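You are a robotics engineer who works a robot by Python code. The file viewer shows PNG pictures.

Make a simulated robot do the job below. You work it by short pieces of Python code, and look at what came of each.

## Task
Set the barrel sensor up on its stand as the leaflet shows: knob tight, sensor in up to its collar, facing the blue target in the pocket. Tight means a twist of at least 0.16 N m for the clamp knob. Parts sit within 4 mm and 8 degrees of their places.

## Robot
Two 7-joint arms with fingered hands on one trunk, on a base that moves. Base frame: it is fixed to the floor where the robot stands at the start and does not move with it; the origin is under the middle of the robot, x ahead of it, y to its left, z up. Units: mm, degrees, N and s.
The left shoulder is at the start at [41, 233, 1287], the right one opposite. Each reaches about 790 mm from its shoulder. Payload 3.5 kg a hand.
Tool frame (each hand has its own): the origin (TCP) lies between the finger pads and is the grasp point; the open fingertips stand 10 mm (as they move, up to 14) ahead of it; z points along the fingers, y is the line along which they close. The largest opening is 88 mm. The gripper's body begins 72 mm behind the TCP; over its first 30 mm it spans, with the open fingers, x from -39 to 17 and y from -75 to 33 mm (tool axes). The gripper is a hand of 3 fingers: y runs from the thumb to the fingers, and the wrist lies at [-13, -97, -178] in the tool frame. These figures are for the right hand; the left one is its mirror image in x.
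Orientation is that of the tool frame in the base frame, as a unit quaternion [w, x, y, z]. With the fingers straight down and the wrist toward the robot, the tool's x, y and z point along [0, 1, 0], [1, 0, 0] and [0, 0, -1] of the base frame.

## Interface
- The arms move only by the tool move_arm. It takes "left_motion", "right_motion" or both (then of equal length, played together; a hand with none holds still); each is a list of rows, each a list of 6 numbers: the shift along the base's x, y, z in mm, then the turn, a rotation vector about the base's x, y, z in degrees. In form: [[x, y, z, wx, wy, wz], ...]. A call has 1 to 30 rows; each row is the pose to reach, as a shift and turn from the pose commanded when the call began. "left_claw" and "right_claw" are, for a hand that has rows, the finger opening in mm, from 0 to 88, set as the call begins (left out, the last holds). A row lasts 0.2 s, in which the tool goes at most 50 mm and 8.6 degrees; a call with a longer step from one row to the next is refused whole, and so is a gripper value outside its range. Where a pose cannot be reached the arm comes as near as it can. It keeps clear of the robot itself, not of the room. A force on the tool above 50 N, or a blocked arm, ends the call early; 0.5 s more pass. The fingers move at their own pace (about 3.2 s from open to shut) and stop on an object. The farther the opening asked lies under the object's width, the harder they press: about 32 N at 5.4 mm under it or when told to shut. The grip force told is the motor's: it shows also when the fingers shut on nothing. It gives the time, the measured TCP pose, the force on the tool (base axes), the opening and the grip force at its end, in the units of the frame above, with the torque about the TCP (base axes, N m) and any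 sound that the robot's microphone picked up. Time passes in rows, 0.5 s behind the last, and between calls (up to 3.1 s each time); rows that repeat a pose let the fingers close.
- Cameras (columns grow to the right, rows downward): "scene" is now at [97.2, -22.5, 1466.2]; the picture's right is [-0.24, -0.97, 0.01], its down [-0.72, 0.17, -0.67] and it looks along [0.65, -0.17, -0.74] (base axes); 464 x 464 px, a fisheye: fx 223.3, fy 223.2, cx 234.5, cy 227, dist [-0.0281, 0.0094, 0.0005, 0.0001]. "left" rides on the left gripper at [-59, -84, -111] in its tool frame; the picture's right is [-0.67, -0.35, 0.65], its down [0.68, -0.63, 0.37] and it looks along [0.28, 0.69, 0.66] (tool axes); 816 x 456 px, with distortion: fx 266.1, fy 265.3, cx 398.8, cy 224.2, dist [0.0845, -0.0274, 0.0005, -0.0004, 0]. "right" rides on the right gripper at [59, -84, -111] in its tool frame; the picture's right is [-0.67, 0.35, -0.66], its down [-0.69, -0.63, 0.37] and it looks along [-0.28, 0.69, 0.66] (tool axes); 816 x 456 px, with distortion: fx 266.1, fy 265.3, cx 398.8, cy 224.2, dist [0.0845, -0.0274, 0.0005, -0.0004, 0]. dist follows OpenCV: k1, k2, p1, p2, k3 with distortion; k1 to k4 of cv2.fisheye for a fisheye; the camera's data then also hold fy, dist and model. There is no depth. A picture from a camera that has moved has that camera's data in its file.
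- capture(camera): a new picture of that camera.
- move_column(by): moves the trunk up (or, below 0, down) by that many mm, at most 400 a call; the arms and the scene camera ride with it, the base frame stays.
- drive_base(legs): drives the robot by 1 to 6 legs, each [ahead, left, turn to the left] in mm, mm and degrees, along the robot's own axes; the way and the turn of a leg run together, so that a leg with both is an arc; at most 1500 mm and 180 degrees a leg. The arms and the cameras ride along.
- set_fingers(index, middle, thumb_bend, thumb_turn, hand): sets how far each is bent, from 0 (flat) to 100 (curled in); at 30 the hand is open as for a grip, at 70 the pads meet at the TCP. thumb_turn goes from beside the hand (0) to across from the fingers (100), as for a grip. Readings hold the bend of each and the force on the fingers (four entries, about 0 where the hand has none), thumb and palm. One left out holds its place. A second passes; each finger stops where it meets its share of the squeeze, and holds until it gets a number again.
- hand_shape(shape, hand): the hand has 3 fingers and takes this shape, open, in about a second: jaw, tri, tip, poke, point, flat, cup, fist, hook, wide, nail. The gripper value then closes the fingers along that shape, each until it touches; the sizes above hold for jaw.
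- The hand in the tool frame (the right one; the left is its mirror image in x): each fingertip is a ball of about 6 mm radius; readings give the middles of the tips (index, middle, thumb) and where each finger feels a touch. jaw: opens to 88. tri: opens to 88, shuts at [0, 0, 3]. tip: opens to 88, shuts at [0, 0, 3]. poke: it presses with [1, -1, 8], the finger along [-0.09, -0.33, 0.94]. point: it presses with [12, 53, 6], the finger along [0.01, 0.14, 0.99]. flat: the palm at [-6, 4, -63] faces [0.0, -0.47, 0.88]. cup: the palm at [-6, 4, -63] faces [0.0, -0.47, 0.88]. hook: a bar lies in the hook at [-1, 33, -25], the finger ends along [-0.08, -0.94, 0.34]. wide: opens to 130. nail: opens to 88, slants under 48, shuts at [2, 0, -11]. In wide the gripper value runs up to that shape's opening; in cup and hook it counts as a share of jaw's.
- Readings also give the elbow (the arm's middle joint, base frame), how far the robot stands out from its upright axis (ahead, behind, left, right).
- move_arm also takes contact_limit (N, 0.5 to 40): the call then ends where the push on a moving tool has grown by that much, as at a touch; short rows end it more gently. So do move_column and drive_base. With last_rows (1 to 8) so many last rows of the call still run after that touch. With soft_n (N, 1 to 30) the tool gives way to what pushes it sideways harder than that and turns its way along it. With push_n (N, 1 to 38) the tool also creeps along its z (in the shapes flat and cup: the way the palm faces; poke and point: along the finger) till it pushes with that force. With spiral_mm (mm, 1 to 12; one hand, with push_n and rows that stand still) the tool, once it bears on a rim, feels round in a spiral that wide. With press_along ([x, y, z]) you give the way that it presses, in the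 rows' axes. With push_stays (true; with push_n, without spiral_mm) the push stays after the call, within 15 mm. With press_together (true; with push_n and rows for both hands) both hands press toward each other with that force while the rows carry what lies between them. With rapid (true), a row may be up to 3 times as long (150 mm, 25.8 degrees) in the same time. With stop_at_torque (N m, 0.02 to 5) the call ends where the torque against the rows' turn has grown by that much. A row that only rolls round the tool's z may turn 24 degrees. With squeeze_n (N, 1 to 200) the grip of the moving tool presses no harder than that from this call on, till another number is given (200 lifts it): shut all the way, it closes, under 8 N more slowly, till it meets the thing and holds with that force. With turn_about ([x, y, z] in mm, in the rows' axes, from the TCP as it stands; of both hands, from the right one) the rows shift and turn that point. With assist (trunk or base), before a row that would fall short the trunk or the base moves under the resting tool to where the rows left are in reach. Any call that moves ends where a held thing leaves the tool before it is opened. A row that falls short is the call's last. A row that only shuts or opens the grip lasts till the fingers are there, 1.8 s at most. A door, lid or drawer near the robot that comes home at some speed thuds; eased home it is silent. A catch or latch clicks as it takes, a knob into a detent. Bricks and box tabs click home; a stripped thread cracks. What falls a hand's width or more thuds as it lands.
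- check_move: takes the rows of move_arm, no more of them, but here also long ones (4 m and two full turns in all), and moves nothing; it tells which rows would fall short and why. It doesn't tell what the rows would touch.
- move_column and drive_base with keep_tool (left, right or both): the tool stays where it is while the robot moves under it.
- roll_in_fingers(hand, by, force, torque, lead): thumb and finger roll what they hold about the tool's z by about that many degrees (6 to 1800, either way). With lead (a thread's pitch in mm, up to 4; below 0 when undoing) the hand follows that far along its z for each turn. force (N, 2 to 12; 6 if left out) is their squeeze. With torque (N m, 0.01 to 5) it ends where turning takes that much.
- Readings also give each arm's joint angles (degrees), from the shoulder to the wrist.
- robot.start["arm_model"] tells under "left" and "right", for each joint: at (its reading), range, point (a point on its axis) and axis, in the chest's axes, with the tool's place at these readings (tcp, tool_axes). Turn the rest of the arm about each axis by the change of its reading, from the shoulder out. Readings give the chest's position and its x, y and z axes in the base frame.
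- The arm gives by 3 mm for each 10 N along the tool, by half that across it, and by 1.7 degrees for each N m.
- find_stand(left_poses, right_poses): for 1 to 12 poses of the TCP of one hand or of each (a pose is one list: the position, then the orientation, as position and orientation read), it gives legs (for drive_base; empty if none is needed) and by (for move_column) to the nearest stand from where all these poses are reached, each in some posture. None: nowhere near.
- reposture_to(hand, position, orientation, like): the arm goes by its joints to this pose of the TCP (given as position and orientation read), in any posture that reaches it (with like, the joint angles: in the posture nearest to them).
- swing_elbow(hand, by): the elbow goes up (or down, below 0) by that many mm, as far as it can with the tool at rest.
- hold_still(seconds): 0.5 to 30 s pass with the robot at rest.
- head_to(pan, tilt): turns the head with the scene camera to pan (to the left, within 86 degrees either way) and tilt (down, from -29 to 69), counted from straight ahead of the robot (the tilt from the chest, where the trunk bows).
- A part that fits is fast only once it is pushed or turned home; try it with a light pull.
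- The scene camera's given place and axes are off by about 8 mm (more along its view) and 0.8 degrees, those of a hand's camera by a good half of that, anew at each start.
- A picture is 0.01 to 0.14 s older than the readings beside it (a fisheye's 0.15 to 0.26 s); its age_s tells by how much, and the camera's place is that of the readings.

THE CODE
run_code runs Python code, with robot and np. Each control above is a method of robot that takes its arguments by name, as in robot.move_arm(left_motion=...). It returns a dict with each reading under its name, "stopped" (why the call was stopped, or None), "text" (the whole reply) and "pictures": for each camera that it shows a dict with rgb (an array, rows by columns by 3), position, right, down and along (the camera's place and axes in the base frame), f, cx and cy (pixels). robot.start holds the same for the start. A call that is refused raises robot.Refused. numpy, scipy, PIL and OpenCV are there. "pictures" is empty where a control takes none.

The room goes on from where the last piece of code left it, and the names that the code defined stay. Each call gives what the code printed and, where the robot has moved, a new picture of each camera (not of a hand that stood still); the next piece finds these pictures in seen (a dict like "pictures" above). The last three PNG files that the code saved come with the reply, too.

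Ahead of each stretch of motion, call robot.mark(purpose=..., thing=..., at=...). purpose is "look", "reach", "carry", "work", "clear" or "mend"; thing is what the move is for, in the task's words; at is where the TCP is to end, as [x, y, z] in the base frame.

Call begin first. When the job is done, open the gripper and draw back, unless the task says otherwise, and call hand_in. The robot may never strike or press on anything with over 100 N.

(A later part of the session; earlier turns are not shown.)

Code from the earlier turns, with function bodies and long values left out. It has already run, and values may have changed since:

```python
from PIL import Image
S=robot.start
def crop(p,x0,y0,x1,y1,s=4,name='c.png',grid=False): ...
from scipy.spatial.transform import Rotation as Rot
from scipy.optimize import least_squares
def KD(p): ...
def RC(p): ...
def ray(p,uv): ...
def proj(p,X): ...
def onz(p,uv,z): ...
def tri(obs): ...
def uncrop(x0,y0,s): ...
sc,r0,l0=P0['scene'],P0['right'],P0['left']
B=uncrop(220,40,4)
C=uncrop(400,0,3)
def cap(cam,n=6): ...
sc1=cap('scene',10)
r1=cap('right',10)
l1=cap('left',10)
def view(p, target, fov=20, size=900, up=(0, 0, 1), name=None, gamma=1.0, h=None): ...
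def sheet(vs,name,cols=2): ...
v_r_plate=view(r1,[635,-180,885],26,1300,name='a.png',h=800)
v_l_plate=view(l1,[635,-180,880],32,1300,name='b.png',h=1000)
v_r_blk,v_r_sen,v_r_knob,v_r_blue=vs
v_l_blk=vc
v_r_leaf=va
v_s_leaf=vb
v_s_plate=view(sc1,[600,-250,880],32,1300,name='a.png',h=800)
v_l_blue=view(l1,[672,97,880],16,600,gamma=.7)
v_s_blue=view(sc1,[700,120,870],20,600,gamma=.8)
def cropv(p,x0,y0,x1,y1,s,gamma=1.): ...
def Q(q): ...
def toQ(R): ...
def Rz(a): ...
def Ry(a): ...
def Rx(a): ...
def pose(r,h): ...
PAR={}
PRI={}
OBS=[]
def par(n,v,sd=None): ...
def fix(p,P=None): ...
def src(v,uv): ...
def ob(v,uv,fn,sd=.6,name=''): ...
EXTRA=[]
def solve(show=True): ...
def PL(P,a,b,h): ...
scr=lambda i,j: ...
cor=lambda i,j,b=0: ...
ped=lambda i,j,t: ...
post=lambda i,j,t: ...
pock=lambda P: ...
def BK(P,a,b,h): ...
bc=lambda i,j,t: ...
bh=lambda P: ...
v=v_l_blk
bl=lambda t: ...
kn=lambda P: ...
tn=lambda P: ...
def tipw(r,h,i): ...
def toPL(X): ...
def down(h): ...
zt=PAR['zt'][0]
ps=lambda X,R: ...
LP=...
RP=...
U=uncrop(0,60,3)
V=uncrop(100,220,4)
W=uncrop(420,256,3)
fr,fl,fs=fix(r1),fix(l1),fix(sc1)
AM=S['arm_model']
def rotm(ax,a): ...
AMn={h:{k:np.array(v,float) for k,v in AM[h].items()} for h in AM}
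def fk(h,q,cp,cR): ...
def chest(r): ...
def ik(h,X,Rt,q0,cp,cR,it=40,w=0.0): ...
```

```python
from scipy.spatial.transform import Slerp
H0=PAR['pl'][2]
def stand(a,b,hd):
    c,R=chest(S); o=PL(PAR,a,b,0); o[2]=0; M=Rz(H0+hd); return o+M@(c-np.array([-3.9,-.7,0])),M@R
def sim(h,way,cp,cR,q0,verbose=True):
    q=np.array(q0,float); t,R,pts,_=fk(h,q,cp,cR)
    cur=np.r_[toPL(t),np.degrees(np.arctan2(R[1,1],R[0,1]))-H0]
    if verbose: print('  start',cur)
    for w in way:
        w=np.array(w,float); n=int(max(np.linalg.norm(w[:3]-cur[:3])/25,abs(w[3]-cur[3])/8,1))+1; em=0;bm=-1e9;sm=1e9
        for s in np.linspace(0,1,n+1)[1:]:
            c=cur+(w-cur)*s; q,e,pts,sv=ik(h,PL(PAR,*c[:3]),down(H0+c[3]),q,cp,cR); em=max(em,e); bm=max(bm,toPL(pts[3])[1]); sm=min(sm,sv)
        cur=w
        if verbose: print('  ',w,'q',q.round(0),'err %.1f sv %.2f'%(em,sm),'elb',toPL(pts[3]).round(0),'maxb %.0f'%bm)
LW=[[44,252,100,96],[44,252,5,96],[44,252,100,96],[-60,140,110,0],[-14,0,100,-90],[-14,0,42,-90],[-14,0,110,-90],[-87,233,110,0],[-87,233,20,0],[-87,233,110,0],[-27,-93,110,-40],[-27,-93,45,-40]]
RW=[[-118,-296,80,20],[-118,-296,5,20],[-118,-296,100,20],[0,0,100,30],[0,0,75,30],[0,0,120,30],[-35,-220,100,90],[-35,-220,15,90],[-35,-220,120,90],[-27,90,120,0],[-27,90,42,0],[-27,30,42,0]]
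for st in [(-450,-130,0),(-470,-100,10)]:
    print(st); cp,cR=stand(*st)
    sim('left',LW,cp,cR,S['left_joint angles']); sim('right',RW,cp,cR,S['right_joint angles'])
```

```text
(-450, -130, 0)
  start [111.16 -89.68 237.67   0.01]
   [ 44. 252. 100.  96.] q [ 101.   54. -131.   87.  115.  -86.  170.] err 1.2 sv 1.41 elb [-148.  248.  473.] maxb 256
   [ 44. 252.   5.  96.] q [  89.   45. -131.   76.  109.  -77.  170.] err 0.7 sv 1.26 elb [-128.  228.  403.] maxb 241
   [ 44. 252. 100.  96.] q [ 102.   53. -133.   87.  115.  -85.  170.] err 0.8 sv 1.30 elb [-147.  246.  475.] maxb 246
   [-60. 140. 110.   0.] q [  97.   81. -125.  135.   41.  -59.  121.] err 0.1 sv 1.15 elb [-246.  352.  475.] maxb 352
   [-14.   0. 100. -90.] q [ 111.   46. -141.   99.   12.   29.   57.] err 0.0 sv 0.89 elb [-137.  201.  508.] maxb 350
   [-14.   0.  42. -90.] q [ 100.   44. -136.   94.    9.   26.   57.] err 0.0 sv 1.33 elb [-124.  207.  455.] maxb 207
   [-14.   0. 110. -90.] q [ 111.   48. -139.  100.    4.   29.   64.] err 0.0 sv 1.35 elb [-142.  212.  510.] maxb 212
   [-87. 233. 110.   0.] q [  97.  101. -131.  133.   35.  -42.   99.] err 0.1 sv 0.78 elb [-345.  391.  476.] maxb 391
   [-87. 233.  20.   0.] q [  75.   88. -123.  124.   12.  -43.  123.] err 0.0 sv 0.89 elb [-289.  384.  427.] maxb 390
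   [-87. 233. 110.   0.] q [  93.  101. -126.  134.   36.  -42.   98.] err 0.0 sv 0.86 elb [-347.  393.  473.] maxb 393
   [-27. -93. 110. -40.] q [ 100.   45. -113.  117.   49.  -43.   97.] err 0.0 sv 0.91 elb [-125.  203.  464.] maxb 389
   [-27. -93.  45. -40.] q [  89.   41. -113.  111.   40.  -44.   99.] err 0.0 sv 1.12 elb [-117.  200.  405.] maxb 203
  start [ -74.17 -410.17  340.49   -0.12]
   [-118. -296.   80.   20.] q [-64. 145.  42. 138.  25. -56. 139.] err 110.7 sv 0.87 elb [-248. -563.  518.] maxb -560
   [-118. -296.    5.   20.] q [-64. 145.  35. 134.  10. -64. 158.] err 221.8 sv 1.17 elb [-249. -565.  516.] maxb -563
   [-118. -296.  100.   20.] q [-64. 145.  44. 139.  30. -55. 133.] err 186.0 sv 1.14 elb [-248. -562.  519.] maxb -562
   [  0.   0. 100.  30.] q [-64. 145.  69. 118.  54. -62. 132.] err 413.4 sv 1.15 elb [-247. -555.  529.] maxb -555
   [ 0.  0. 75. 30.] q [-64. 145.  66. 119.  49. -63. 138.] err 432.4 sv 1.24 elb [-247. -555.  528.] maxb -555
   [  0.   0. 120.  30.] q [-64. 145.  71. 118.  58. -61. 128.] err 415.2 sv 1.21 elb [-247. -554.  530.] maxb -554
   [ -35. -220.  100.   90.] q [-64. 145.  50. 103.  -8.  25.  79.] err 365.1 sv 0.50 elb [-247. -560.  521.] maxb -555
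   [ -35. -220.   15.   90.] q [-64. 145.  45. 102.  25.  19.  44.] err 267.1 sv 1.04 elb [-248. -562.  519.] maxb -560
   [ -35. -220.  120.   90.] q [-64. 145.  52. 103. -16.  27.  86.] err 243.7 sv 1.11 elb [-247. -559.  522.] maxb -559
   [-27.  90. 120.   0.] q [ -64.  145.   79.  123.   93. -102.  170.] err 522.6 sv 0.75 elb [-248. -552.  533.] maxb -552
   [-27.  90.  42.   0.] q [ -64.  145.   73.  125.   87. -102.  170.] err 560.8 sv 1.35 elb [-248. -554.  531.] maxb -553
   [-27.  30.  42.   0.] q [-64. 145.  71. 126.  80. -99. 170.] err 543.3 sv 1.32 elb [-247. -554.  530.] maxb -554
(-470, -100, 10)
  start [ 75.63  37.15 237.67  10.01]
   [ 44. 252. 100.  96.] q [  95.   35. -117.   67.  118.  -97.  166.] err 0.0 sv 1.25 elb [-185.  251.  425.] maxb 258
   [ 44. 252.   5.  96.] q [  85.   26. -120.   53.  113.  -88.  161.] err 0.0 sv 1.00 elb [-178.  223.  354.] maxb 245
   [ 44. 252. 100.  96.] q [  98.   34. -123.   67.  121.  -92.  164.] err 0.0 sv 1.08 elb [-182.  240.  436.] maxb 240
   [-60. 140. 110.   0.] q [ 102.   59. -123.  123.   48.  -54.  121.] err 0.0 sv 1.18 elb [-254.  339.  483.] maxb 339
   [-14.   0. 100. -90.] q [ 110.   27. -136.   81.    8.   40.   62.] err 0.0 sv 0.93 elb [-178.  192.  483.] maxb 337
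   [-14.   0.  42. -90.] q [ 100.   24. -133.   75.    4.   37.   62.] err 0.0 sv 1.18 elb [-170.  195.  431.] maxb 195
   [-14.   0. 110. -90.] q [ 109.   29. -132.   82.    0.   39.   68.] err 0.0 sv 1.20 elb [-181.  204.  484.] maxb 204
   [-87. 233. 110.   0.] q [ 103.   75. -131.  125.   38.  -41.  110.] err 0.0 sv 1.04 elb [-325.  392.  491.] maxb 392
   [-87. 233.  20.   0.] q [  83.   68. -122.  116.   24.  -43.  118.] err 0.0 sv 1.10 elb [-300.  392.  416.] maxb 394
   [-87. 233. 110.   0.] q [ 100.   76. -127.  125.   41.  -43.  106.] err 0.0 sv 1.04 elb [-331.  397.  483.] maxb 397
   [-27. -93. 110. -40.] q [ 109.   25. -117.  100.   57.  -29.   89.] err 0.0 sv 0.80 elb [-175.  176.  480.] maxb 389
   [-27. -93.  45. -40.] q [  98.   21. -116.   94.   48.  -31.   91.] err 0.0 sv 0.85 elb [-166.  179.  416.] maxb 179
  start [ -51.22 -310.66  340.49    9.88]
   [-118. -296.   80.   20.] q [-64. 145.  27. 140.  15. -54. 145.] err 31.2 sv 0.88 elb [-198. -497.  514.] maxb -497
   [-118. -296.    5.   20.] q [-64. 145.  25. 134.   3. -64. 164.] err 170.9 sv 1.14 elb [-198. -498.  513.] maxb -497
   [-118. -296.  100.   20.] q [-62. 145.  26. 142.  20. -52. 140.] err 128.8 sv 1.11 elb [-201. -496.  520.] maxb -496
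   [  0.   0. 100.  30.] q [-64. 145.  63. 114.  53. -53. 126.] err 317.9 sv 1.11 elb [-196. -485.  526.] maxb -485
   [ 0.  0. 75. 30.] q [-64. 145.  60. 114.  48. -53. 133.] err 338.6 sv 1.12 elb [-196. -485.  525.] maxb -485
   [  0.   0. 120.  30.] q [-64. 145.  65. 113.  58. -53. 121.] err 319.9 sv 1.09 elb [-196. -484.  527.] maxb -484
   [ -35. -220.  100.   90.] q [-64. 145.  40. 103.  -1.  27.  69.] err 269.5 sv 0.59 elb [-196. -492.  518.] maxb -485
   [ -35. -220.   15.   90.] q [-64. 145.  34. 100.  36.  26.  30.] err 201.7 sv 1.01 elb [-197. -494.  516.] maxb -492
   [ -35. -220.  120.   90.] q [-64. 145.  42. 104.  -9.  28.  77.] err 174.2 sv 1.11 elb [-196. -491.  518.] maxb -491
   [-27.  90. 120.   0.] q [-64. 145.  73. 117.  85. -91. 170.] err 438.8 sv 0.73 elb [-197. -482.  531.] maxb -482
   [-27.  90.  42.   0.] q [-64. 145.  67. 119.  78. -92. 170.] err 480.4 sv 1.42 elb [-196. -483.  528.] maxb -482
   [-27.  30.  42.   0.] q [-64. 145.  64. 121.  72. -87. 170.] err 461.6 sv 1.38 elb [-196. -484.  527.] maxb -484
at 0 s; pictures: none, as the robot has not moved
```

```python
def allsol(h,X,Rt,cp,cR,n=40,seed=0):
    rng=np.random.default_rng(seed); lo,hi=AMn[h]['range'].T; out=[]
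    for i in range(n):
        q0=np.array([rng.uniform(10,120),rng.uniform(0,90),rng.uniform(-130,0),rng.uniform(50,120),rng.uniform(-150,150),rng.choice([-70,70]),rng.uniform(-150,150)])
        q,e,pts,sv=ik(h,X,Rt,q0,cp,cR,60)
        if e<1: out.append((toPL(pts[3]),q,sv,min((q-lo).min(),(hi-q).min())))
    return sorted(out,key=lambda o:(np.sign(o[1][5]),o[0][2]))
cp,cR=stand(-470,-120,5)
for h,w in [('left',[44,252,5,96]),('left',[-14,0,42,-90]),('left',[44,252,5,-84]),('left',[-14,0,42,90]),('left',[-87,233,20,40]),('right',[44,252,5,96]),('right',[-14,0,42,-90]),('right',[-118,-296,5,20]),('right',[0,0,75,30]),('right',[-35,-220,15,90]),('right',[-27,90,42,0])]:
    s=allsol(h,PL(PAR,*w[:3]),down(H0+w[3]),cp,cR); print(h,w,len(s))
    for o in s[::max(1,len(s)//6)]: print('   elb',o[0].round(0),'q',o[1].round(0),'sv %.2f mar %.0f'%o[2:])
print(robot.check_move(right_motion=[[80,-100,-200,0,0,0],[80,-100,-300,0,0,0]]))
print(robot.check_move(left_motion=[[-50,100,-100,0,0,90],[-50,100,-220,0,0,90],[-150,0,-120,0,0,0],[-100,-100,-120,0,0,-90]]))
```

```text
left [44, 252, 5, 96] 33
   elb [-245.  134.  166.] q [  42.    3.   11.   61.    4. -122.  128.] sv 1.43 mar 26
   elb [-226.   51.  197.] q [ 52. -15.  52.  62. -45. -96. 103.] sv 1.21 mar 8
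   elb [-167.  234.  363.] q [  83.   37. -117.   62.  108.  -88.  165.] sv 1.19 mar 7
   elb [-149.  183.  396.] q [  93.   28. -145.   62.  126.  -69.  157.] sv 1.04 mar 2
   elb [-232.  238.  214.] q [  47.   29.  -37.   62.  147.  131. -114.] sv 1.43 mar 17
   elb [-183.  256.  330.] q [  74.   40.  -98.   62. -144.  101.  -74.] sv 1.23 mar 20
   elb [-149.  183.  396.] q [  93.   28. -145.   62.  -92.   69.  -61.] sv 0.98 mar 2
left [-14, 0, 42, -90] 34
   elb [-276.   48.  151.] q [  37.  -15.   21.   82.   77. -148.  -28.] sv 1.07 mar 8
   elb [-217.  278.  275.] q [ 58.  41. -65.  83. 117. -66. -38.] sv 1.24 mar 47
   elb [-277.   97.  140.] q [ 34.  -5.   7.  82. 162. 137.  51.] sv 1.85 mar 2
   elb [-242.  254.  213.] q [  45.   32.  -42.   82. -123.   86.   99.] sv 1.45 mar 41
   elb [-194.  277.  334.] q [ 71.  45. -87.  83. -76.  50. 105.] sv 1.07 mar 60
   elb [-152.  181.  449.] q [ 102.   31. -140.   82.   16.   35.   52.] sv 1.21 mar 7
   elb [-150.  164.  456.] q [ 105.   28. -145.   82.   25.   37.   44.] sv 1.16 mar 2
left [44, 252, 5, -84] 31
   elb [-205.  225.  243.] q [  54.   21.   35.   28.   66. -120.  -70.] sv 0.42 mar 26
   elb [-216.  275.  274.] q [ 57.  40. -50.  28. 138. -95. -75.] sv 0.45 mar 26
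   elb [-205.  224.  244.] q [ 55.  21.  37.  28. 162. 121.  27.] sv 0.44 mar 2
   elb [-215.  276.  275.] q [ 57.  40. -52.  28. -97.  94.  48.] sv 0.42 mar 26
   elb [-208.  279.  296.] q [ 63.  43. -82.  29. -66.  86.  47.] sv 0.41 mar 27
   elb [-186.  258.  325.] q [  76.   39. -139.   28.   -8.   83.   35.] sv 0.41 mar 8
   elb [-183.  253.  326.] q [  77.   37. -145.   28.   -2.   83.   33.] sv 0.40 mar 2
left [-14, 0, 42, 90] 20
   elb [-153.  140.  322.] q [  79.   18.  -90.   74.  117. -132. -153.] sv 1.52 mar 19
   elb [-285.   13.  159.] q [  37.  -19.  -10.   73.   61.  162. -156.] sv 1.15 mar 2
   elb [-288.    5.  160.] q [  37.  -21.   -8.   73.   62.  157. -153.] sv 1.20 mar 2
   elb [-173.  146.  267.] q [ 67.  16. -72.  74. 162. 157. -96.] sv 1.60 mar 2
   elb [-148.  133.  343.] q [  83.   18.  -96.   74. -148.  124.  -63.] sv 1.44 mar 16
   elb [-145.  125.  360.] q [  87.   17. -102.   74. -139.  117.  -58.] sv 1.40 mar 25
   elb [-165.    9.  448.] q [ 113.   -1. -145.   73.  -73.   73.  -47.] sv 1.10 mar 2
left [-87, 233, 20, 40] 23
   elb [-428.  132.   82.] q [   4.    1.    7.  118.   16. -105.   58.] sv 1.56 mar 24
   elb [-396.   33.  101.] q [ 10. -20.  24. 118.   2. -93.  32.] sv 1.44 mar 3
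   elb [-425.  299.  140.] q [   7.   37.  -18.  118.   40. -110.   99.] sv 1.38 mar 26
   elb [-371.  379.  248.] q [  25.   62.  -48.  119.   51. -101.  125.] sv 1.28 mar 25
   elb [-270.  366.  393.] q [  75.   69. -112.  120.   51.  -80.  152.] sv 1.33 mar 20
   elb [-210.  301.  455.] q [  98.   56. -143.  119.   47.  -67.  170.] sv 1.30 mar 2
   elb [-425.  118.   82.] q [  4.  -2.   9. 118. 130. 103. 170.] sv 1.35 mar 2
   elb [-435.  227.   99.] q [   4.   20.   -6.  118.  139.  110. -170.] sv 1.34 mar 2
right [44, 252, 5, 96] 0
right [-14, 0, 42, -90] 0
right [-118, -296, 5, 20] 26
   elb [-474. -351.   84.] q [-13.  -2.  -2. 130.  38. -97.  13.] sv 1.23 mar 14
   elb [-432. -504.  117.] q [ -7.  31. -19. 131.  41. -87.  43.] sv 1.27 mar 13
   elb [-321. -600.  231.] q [ 16.  62. -52. 132.  35. -73.  80.] sv 1.25 mar 12
   elb [-229. -589.  326.] q [ 52.  70. -95. 133.  25. -67. 109.] sv 1.24 mar 11
   elb [-179. -552.  376.] q [  74.   65. -120.  132.   18.  -66.  129.] sv 1.22 mar 12
   elb [-150. -514.  406.] q [  85.   58. -135.  132.   15.  -66.  143.] sv 1.21 mar 12
   elb [-466. -257.  100.] q [-11. -21.   9. 130. 153. 100. 113.] sv 1.32 mar 2
right [0, 0, 75, 30] 26
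   elb [-281. -230.  143.] q [ 32. -17. -21.  87.  22. -98.  39.] sv 1.80 mar 6
   elb [-258. -255.  145.] q [ 35. -10. -28.  87.  29. -99.  47.] sv 1.83 mar 13
   elb [-162. -331.  213.] q [ 55.  12. -56.  88.  51. -91.  75.] sv 1.72 mar 35
   elb [-111. -336.  322.] q [ 77.  21. -84.  89.  61. -72.  92.] sv 1.42 mar 44
   elb [-104. -304.  400.] q [  94.   20. -105.   89.   64.  -56.  103.] sv 1.13 mar 42
   elb [-294. -215.  145.] q [ 30. -21. -18.  87. 139.  97. 155.] sv 1.79 mar 2
   elb [-105. -324.  361.] q [  86.   21.  -94.   89. -152.   64. -118.] sv 1.28 mar 12
right [-35, -220, 15, 90] 36
   elb [-295. -259.  123.] q [  26.  -17.   25.   95.   78. -151.  -27.] sv 0.89 mar 6
   elb [-191. -533.  278.] q [ 50.  54. -68.  97. 108. -53. -32.] sv 1.07 mar 47
   elb [-153. -515.  355.] q [ 72.  56. -98.  97. 125. -31. -47.] sv 0.82 mar 39
   elb [-269. -454.  137.] q [  24.   25.  -19.   95. -149.  103.   93.] sv 1.84 mar 15
   elb [-168. -527.  325.] q [ 63.  56. -86.  97. -84.  40. 120.] sv 0.87 mar 47
   elb [-127. -471.  412.] q [  89.   50. -124.   96.  -21.   18.   85.] sv 1.17 mar 23
right [-27, 90, 42, 0] 20
   elb [-239. -185.  202.] q [  51.  -20.  -44.   57.   21. -102.   99.] sv 1.34 mar 3
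   elb [-197. -200.  233.] q [  62.  -13.  -62.   58.   43. -102.  112.] sv 1.33 mar 10
   elb [-163. -196.  300.] q [ 80.  -8. -86.  58.  67. -92. 125.] sv 1.26 mar 15
   elb [-162. -174.  355.] q [  94.   -9. -105.   58.   83.  -78.  129.] sv 1.13 mar 14
   elb [-174. -152.  385.] q [ 103.  -12. -117.   58.   93.  -67.  129.] sv 1.03 mar 11
   elb [-224. -192.  210.] q [  55.  -17.  -50.   57.  145.  103. -140.] sv 1.30 mar 6
   elb [-163. -170.  361.] q [  96.   -9. -107.   58. -138.   76.  -93.] sv 1.10 mar 14
{'stopped': None, 'text': 'right hand would fall short: row 2 (row 2: joint 1, 2 at its end (1 is at the shoulder); short by 52.0 mm and 0.0 degrees; another posture of the arm reaches the last pose; with assist the robot looks for a place from which the rows are in reach)\nright fingertips at the last pose, as now bent (base frame): [[502.0, -376.0, 921.0], [503.0, -390.0, 920.0], [403.0, -380.0, 922.0]]', 'right hand would fall short': 'row 2 (row 2: joint 1, 2 at its end (1 is at the shoulder); short by 52.0 mm and 0.0 degrees; another posture of the arm reaches the last pose; with assist the robot looks for a place from which the rows are in reach)', 'right fingertips at the last pose, as now bent (base frame)': [[502.0, -376.0, 921.0], [503.0, -390.0, 920.0], [403.0, -380.0, 922.0]], 'pictures': {}}
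{'stopped': None, 'text': 'every row is in reach\nleft fingertips at the last pose, as now bent (base frame): [[453.0, -108.0, 998.0], [467.0, -109.0, 997.0], [458.0, -9.0, 999.0]]', 'every row is in reach': '', 'left fingertips at the last pose, as now bent (base frame)': [[453.0, -108.0, 998.0], [467.0, -109.0, 997.0], [458.0, -9.0, 999.0]], 'pictures': {}}
at 0 s; pictures: scene
```

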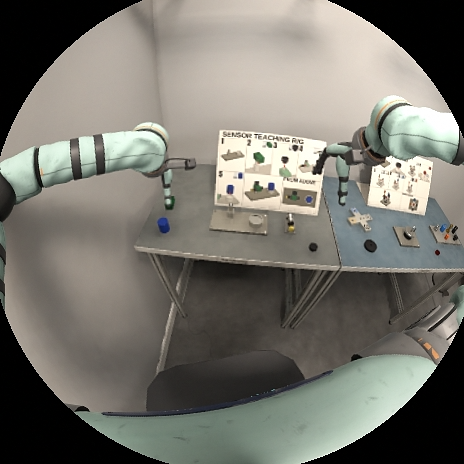

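```python
ST={}
def rep(r,hs=('left','right')):
    global ST
    ST=r; print('t',r['t'],'stopped',r['stopped'])
    known=set(S.keys())
    for k in r:
        if k not in known: print('  *',k,r[k])
    for h in hs:
        t,R=pose(r,h)
        print(h,t,'PL',toPL(t),'hd %.2f'%(np.degrees(np.arctan2(R[1,1],R[0,1]))-PAR['pl'][2]),'z',(R[:,2]*57.3).round(2)[:2],'F',r[h+'_force'],'T',r[h+'_torque'],'open',r[h+'_opening'],r[h+'_grip_force'])
        print('   q',r[h+'_joint angles'],'elb',toPL(r[h+'_elbow']).round(0),'tips',r[h+'_fingertips'],'ff',r[h+'_finger forces'])
fl_=lambda X:[float(v) for v in X]
robot.mark(purpose='reach',thing='green clamp block',at=fl_(BK(PAR,4,0,16)))
r=robot.drive_base(legs=[[197,-83,-12.4]]); rep(r); print(r['text'])
```

```text
t 2.3 stopped None
left [ 741.9 -190.4 1115.8] PL [ 83.99  -7.13 233.41] hd 7.46 z [-0.23  0.11] F [-0.4, 0.5, 0.7] T [-0.01, -0.03, -0.04] open 87.3 0.0
   q [102.9, 39.7, -92.9, 90.1, 90.2, -76.5, 102.2] elb [-183.  222.  482.] tips [[-5.2, 49.6, 1.8], [8.8, 50.0, 2.4], [0.3, -49.8, 1.1]] ff [0.0, 0.0, 0.0, 0.0, 0.0, 0.1]
right [ 489.2 -462.6 1221.2] PL [ -58.12 -350.29  338.81] hd 7.30 z [-0.05  0.25] F [-1.1, 1.0, 0.2] T [-0.01, 0.01, 0.0] open 87.7 0.1
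   q [2.3, 130.8, 14.9, 132.0, 112.8, -56.8, 73.8] elb [-356. -575.  585.] tips [[5.2, 48.7, 1.6], [-8.7, 50.9, 3.4], [-0.3, -50.1, 1.5]] ff [0.0, 0.0, 0.0, 0.0, 0.0, 0.1]
t: 2.3
left_position: [741.9, -190.4, 1115.8]
left_orientation: [-0.002, 0.782, 0.623, -0.001]
left_force: [-0.4, 0.5, 0.7]
left_torque: [-0.01, -0.03, -0.04]
left_opening: 87.3
left_grip_force: 0.0
left_shape: jaw
left_bend: [30.0, 30.0, 30.0, 97.0]
left_finger forces: [0.0, 0.0, 0.0, 0.0, 0.0, 0.1]
left_fingertips: [[-5.2, 49.6, 1.8], [8.8, 50.0, 2.4], [0.3, -49.8, 1.1]]
left_joint angles: [102.9, 39.7, -92.9, 90.1, 90.2, -76.5, 102.2]
left_elbow: [571.7, 117.5, 1364.1]
right_position: [489.2, -462.6, 1221.2]
right_orientation: [-0.002, 0.783, 0.622, 0.001]
right_force: [-1.1, 1.0, 0.2]
right_torque: [-0.01, 0.01, 0.0]
right_opening: 87.7
right_grip_force: 0.1
right_shape: jaw
right_bend: [30.0, 30.0, 30.0, 97.0]
right_finger forces: [0.0, 0.0, 0.0, 0.0, 0.0, 0.1]
right_fingertips: [[5.2, 48.7, 1.6], [-8.7, 50.9, 3.4], [-0.3, -50.1, 1.5]]
right_joint angles: [2.3, 130.8, 14.9, 132.0, 112.8, -56.8, 73.8]
right_elbow: [132.2, -569.6, 1467.7]
trunk travel left (down, up): [-340.0, 115.0]
robot x, y, heading: [188.1, -103.7, -13.0]
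stands out: [625.0, 262.0, 367.0, 543.0]
chest position: [172.7, -101.0, 1264.8]
chest axes: [[0.974, -0.223, -0.0406], [0.2233, 0.9748, 0.0016], [0.0392, -0.0106, 0.9992]]
head pan, tilt: [-13.8, 45.6]
at 2 s; pictures: scene, right, left
```

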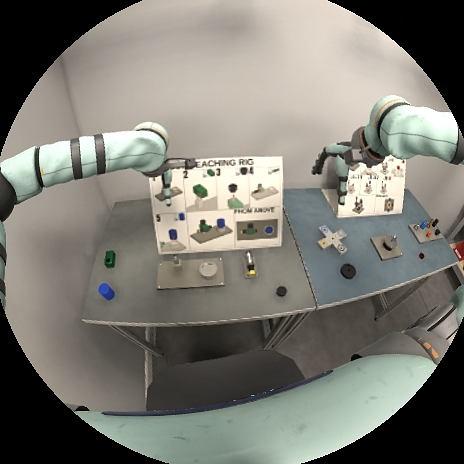

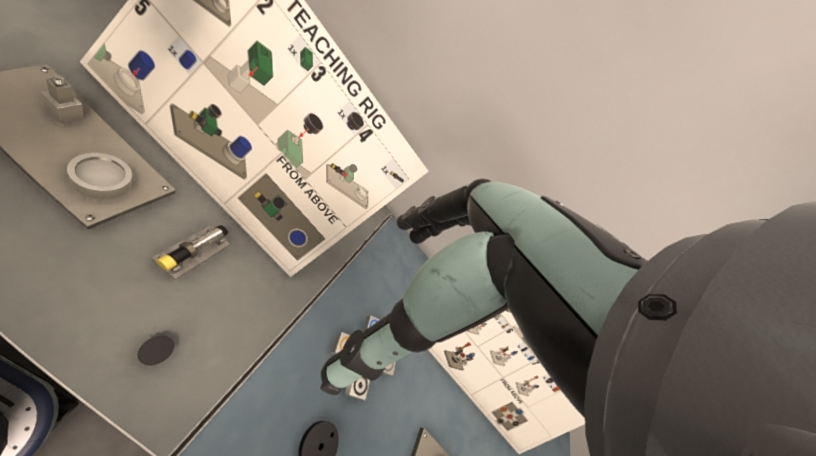

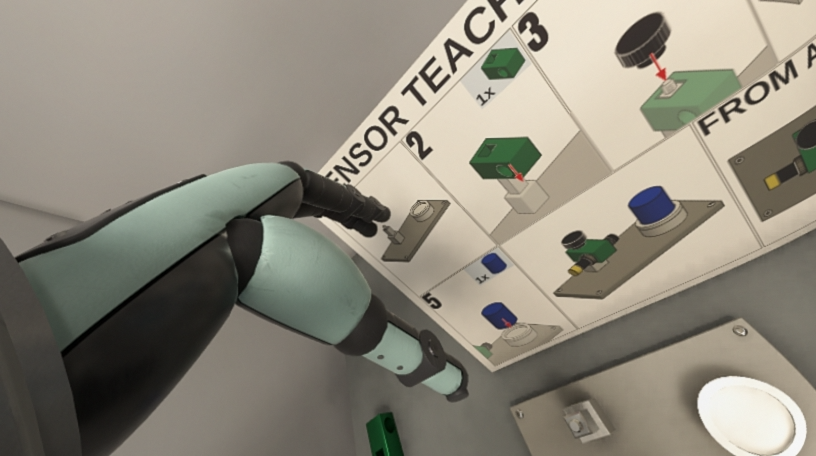

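```python
NID=[0]
def cap(cam,n=6):
    ps=[robot.capture(camera=cam)['pictures'][cam] for _ in range(n)]
    p=dict(ps[-1]); st=np.array([q['rgb'] for q in ps],float)
    p['rgb']=np.clip(st.mean(0)+.5,0,255).astype(np.uint8); p['cam']=cam; NID[0]+=1; p['id']='im%d'%NID[0]; p['state']=ST
    print(p['id'],cam,p['position'],np.array(ps[0]['position'])-p['position'])
    return p
sc2=cap('scene',3);r2=cap('right',8);l2=cap('left',8)
print(seen['left']['position'],seen['right']['position'])
v_l2_leaf=view(l2,[780,-290,1020],80,1400,name='a.png',h=1100)
v_r2_leaf=view(r2,[715,-340,980],52,1400,name='b.png',h=1000)
v_l2_plate=view(l2,PL(PAR,-5,-30,0),40,1400,up=Rz(H0)[:,0],name='c.png',h=900)
```

```text
im1 scene [ 278.1 -148.2 1466. ] [0. 0. 0.]
im2 right [ 420.7 -385.3 1331.2] [0. 0. 0.]
im3 left [ 646.3 -230.6 1229.7] [0. 0. 0.]
[ 646.3 -230.6 1229.7] [ 420.7 -385.3 1331.2]
at 2 s; pictures: a.png, b.png, c.png
```

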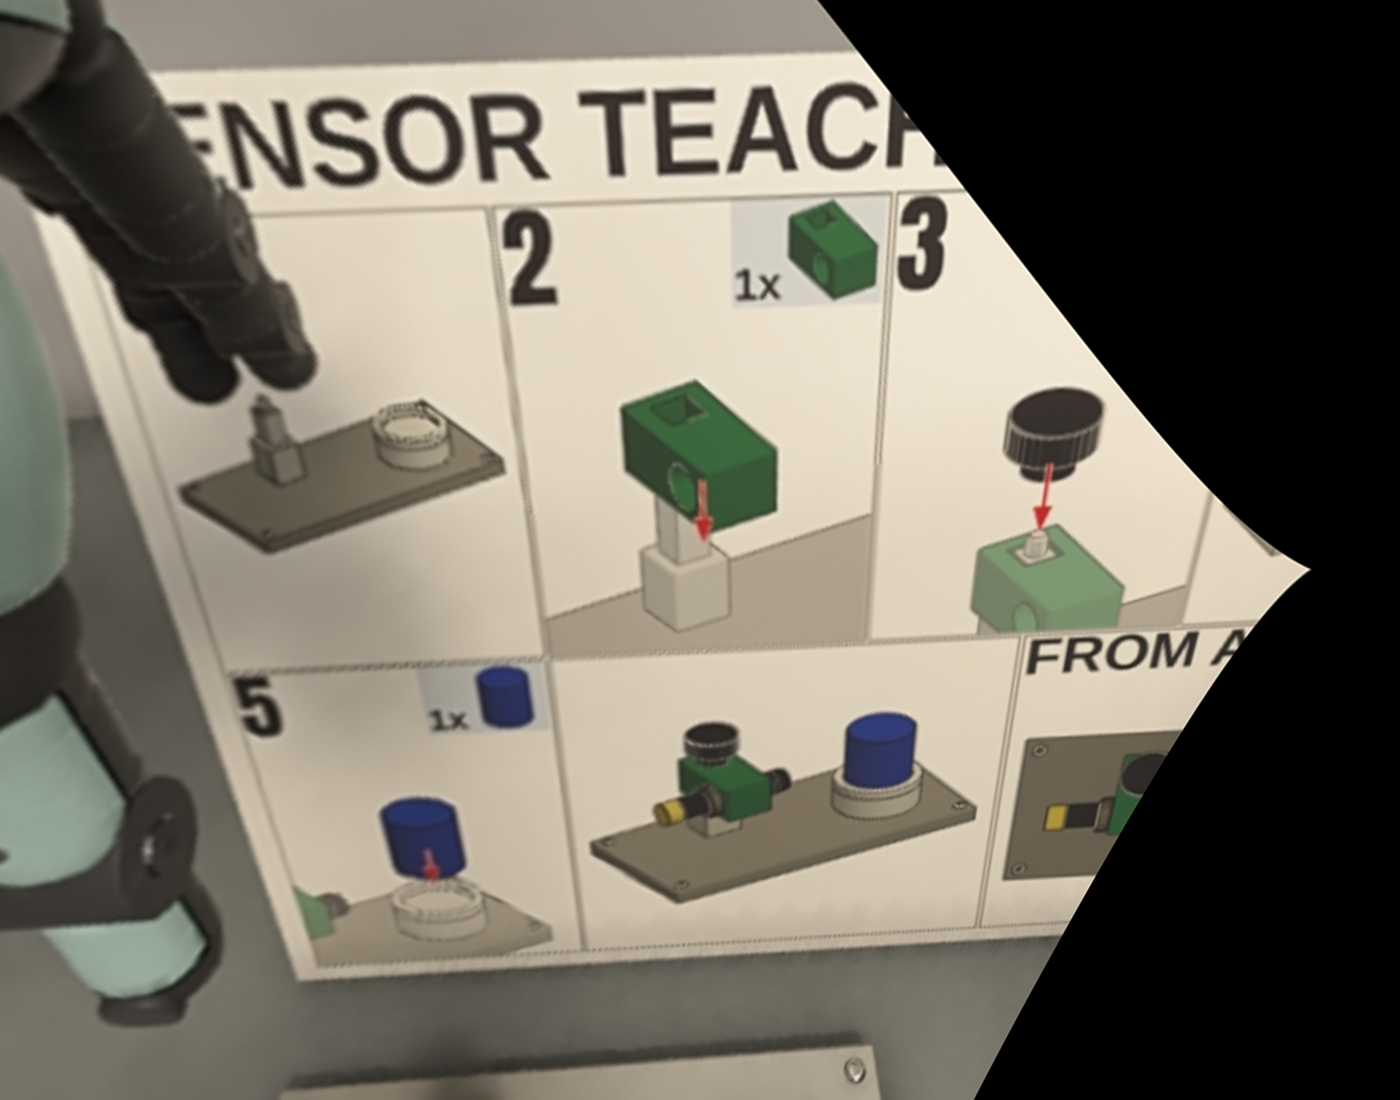

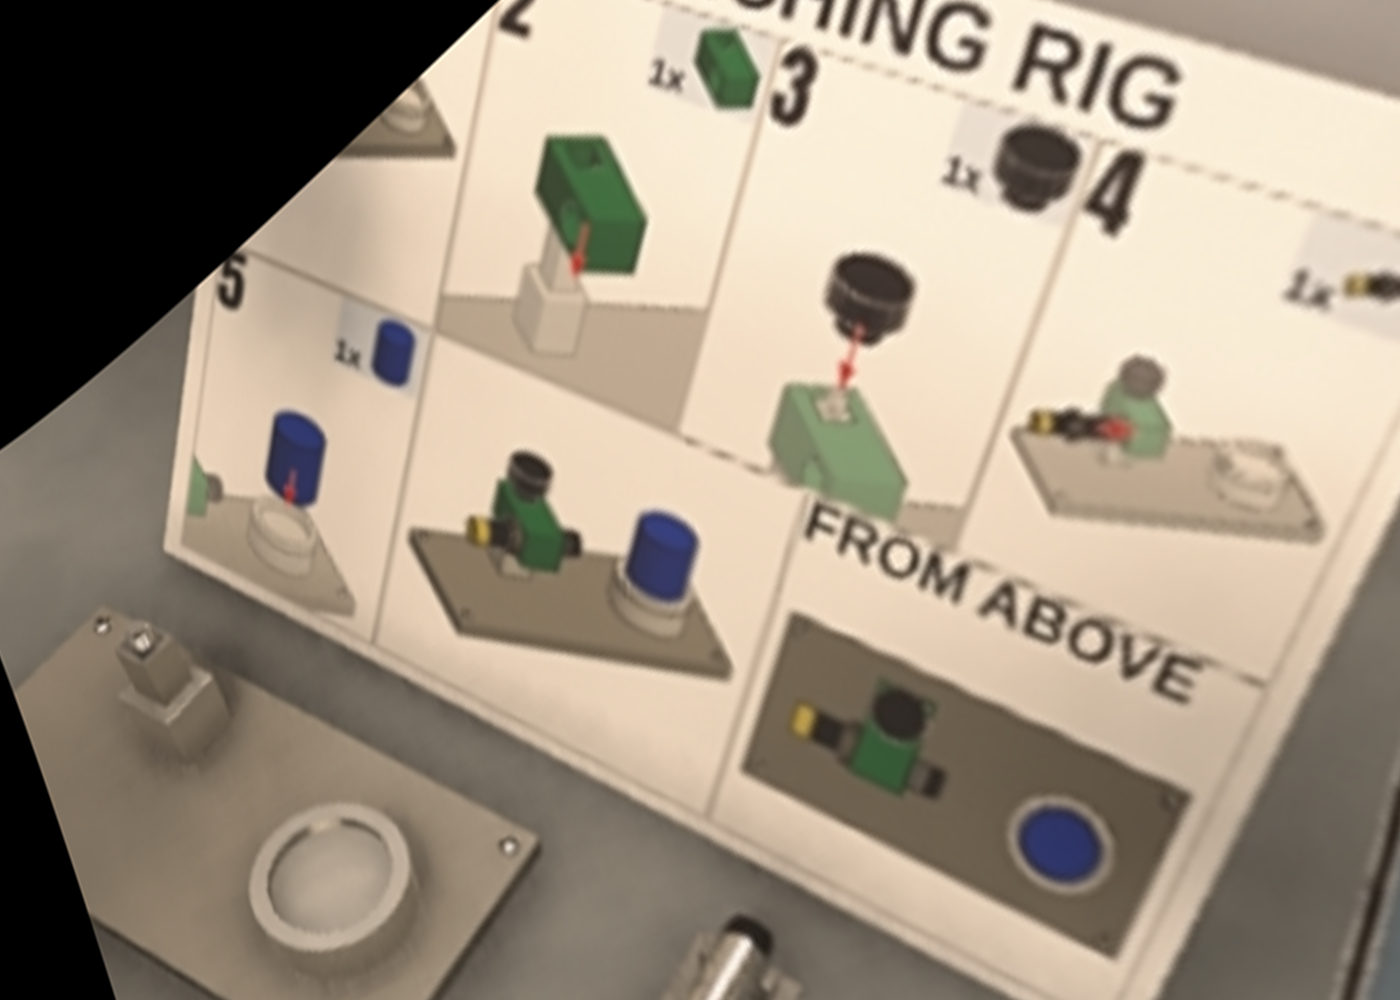

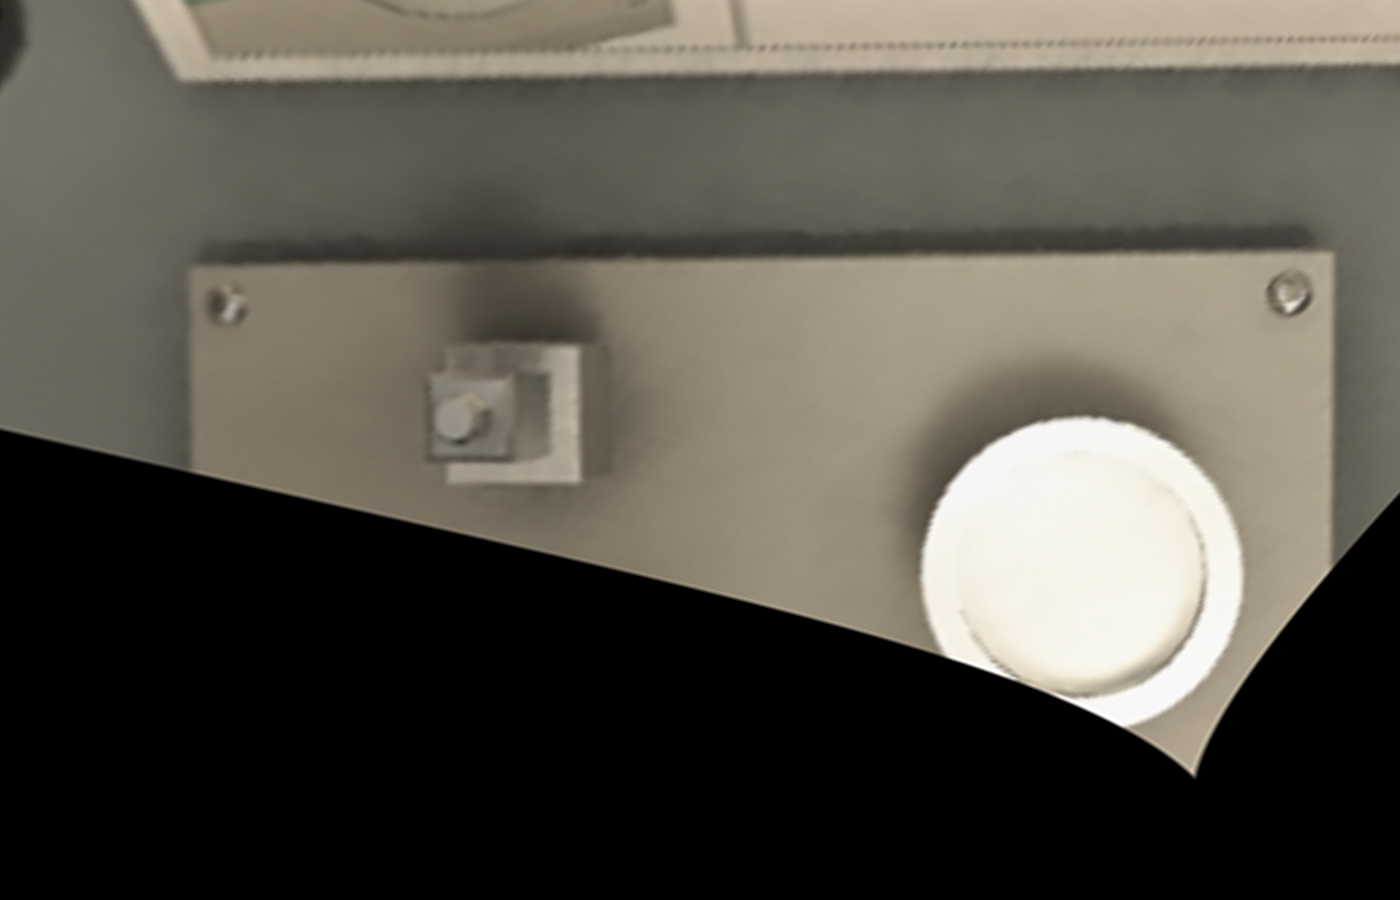

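```python
v_r2_plate=view(r2,PL(PAR,-20,-40,10),28,1300,name='a.png',h=900)
v_r2_sen=view(r2,[556,-350,895],15,700,gamma=.7);v_r2_knob=view(r2,kn(PAR),9,700,gamma=.6,up=Rz(H0)[:,0]);v_l2_blk=view(l2,BK(PAR,14,0,12),12,700,gamma=.6);v_s2_blk=view(sc2,[730,80,885],18,700,gamma=.7)
sheet([v_r2_sen,v_r2_knob,v_l2_blk,v_s2_blk],'b.png')
v_s2_plate=view(sc2,PL(PAR,-40,-120,10),38,1300,name='c.png',h=700)
```

```text
at 2 s; pictures: a.png, b.png, c.png
```

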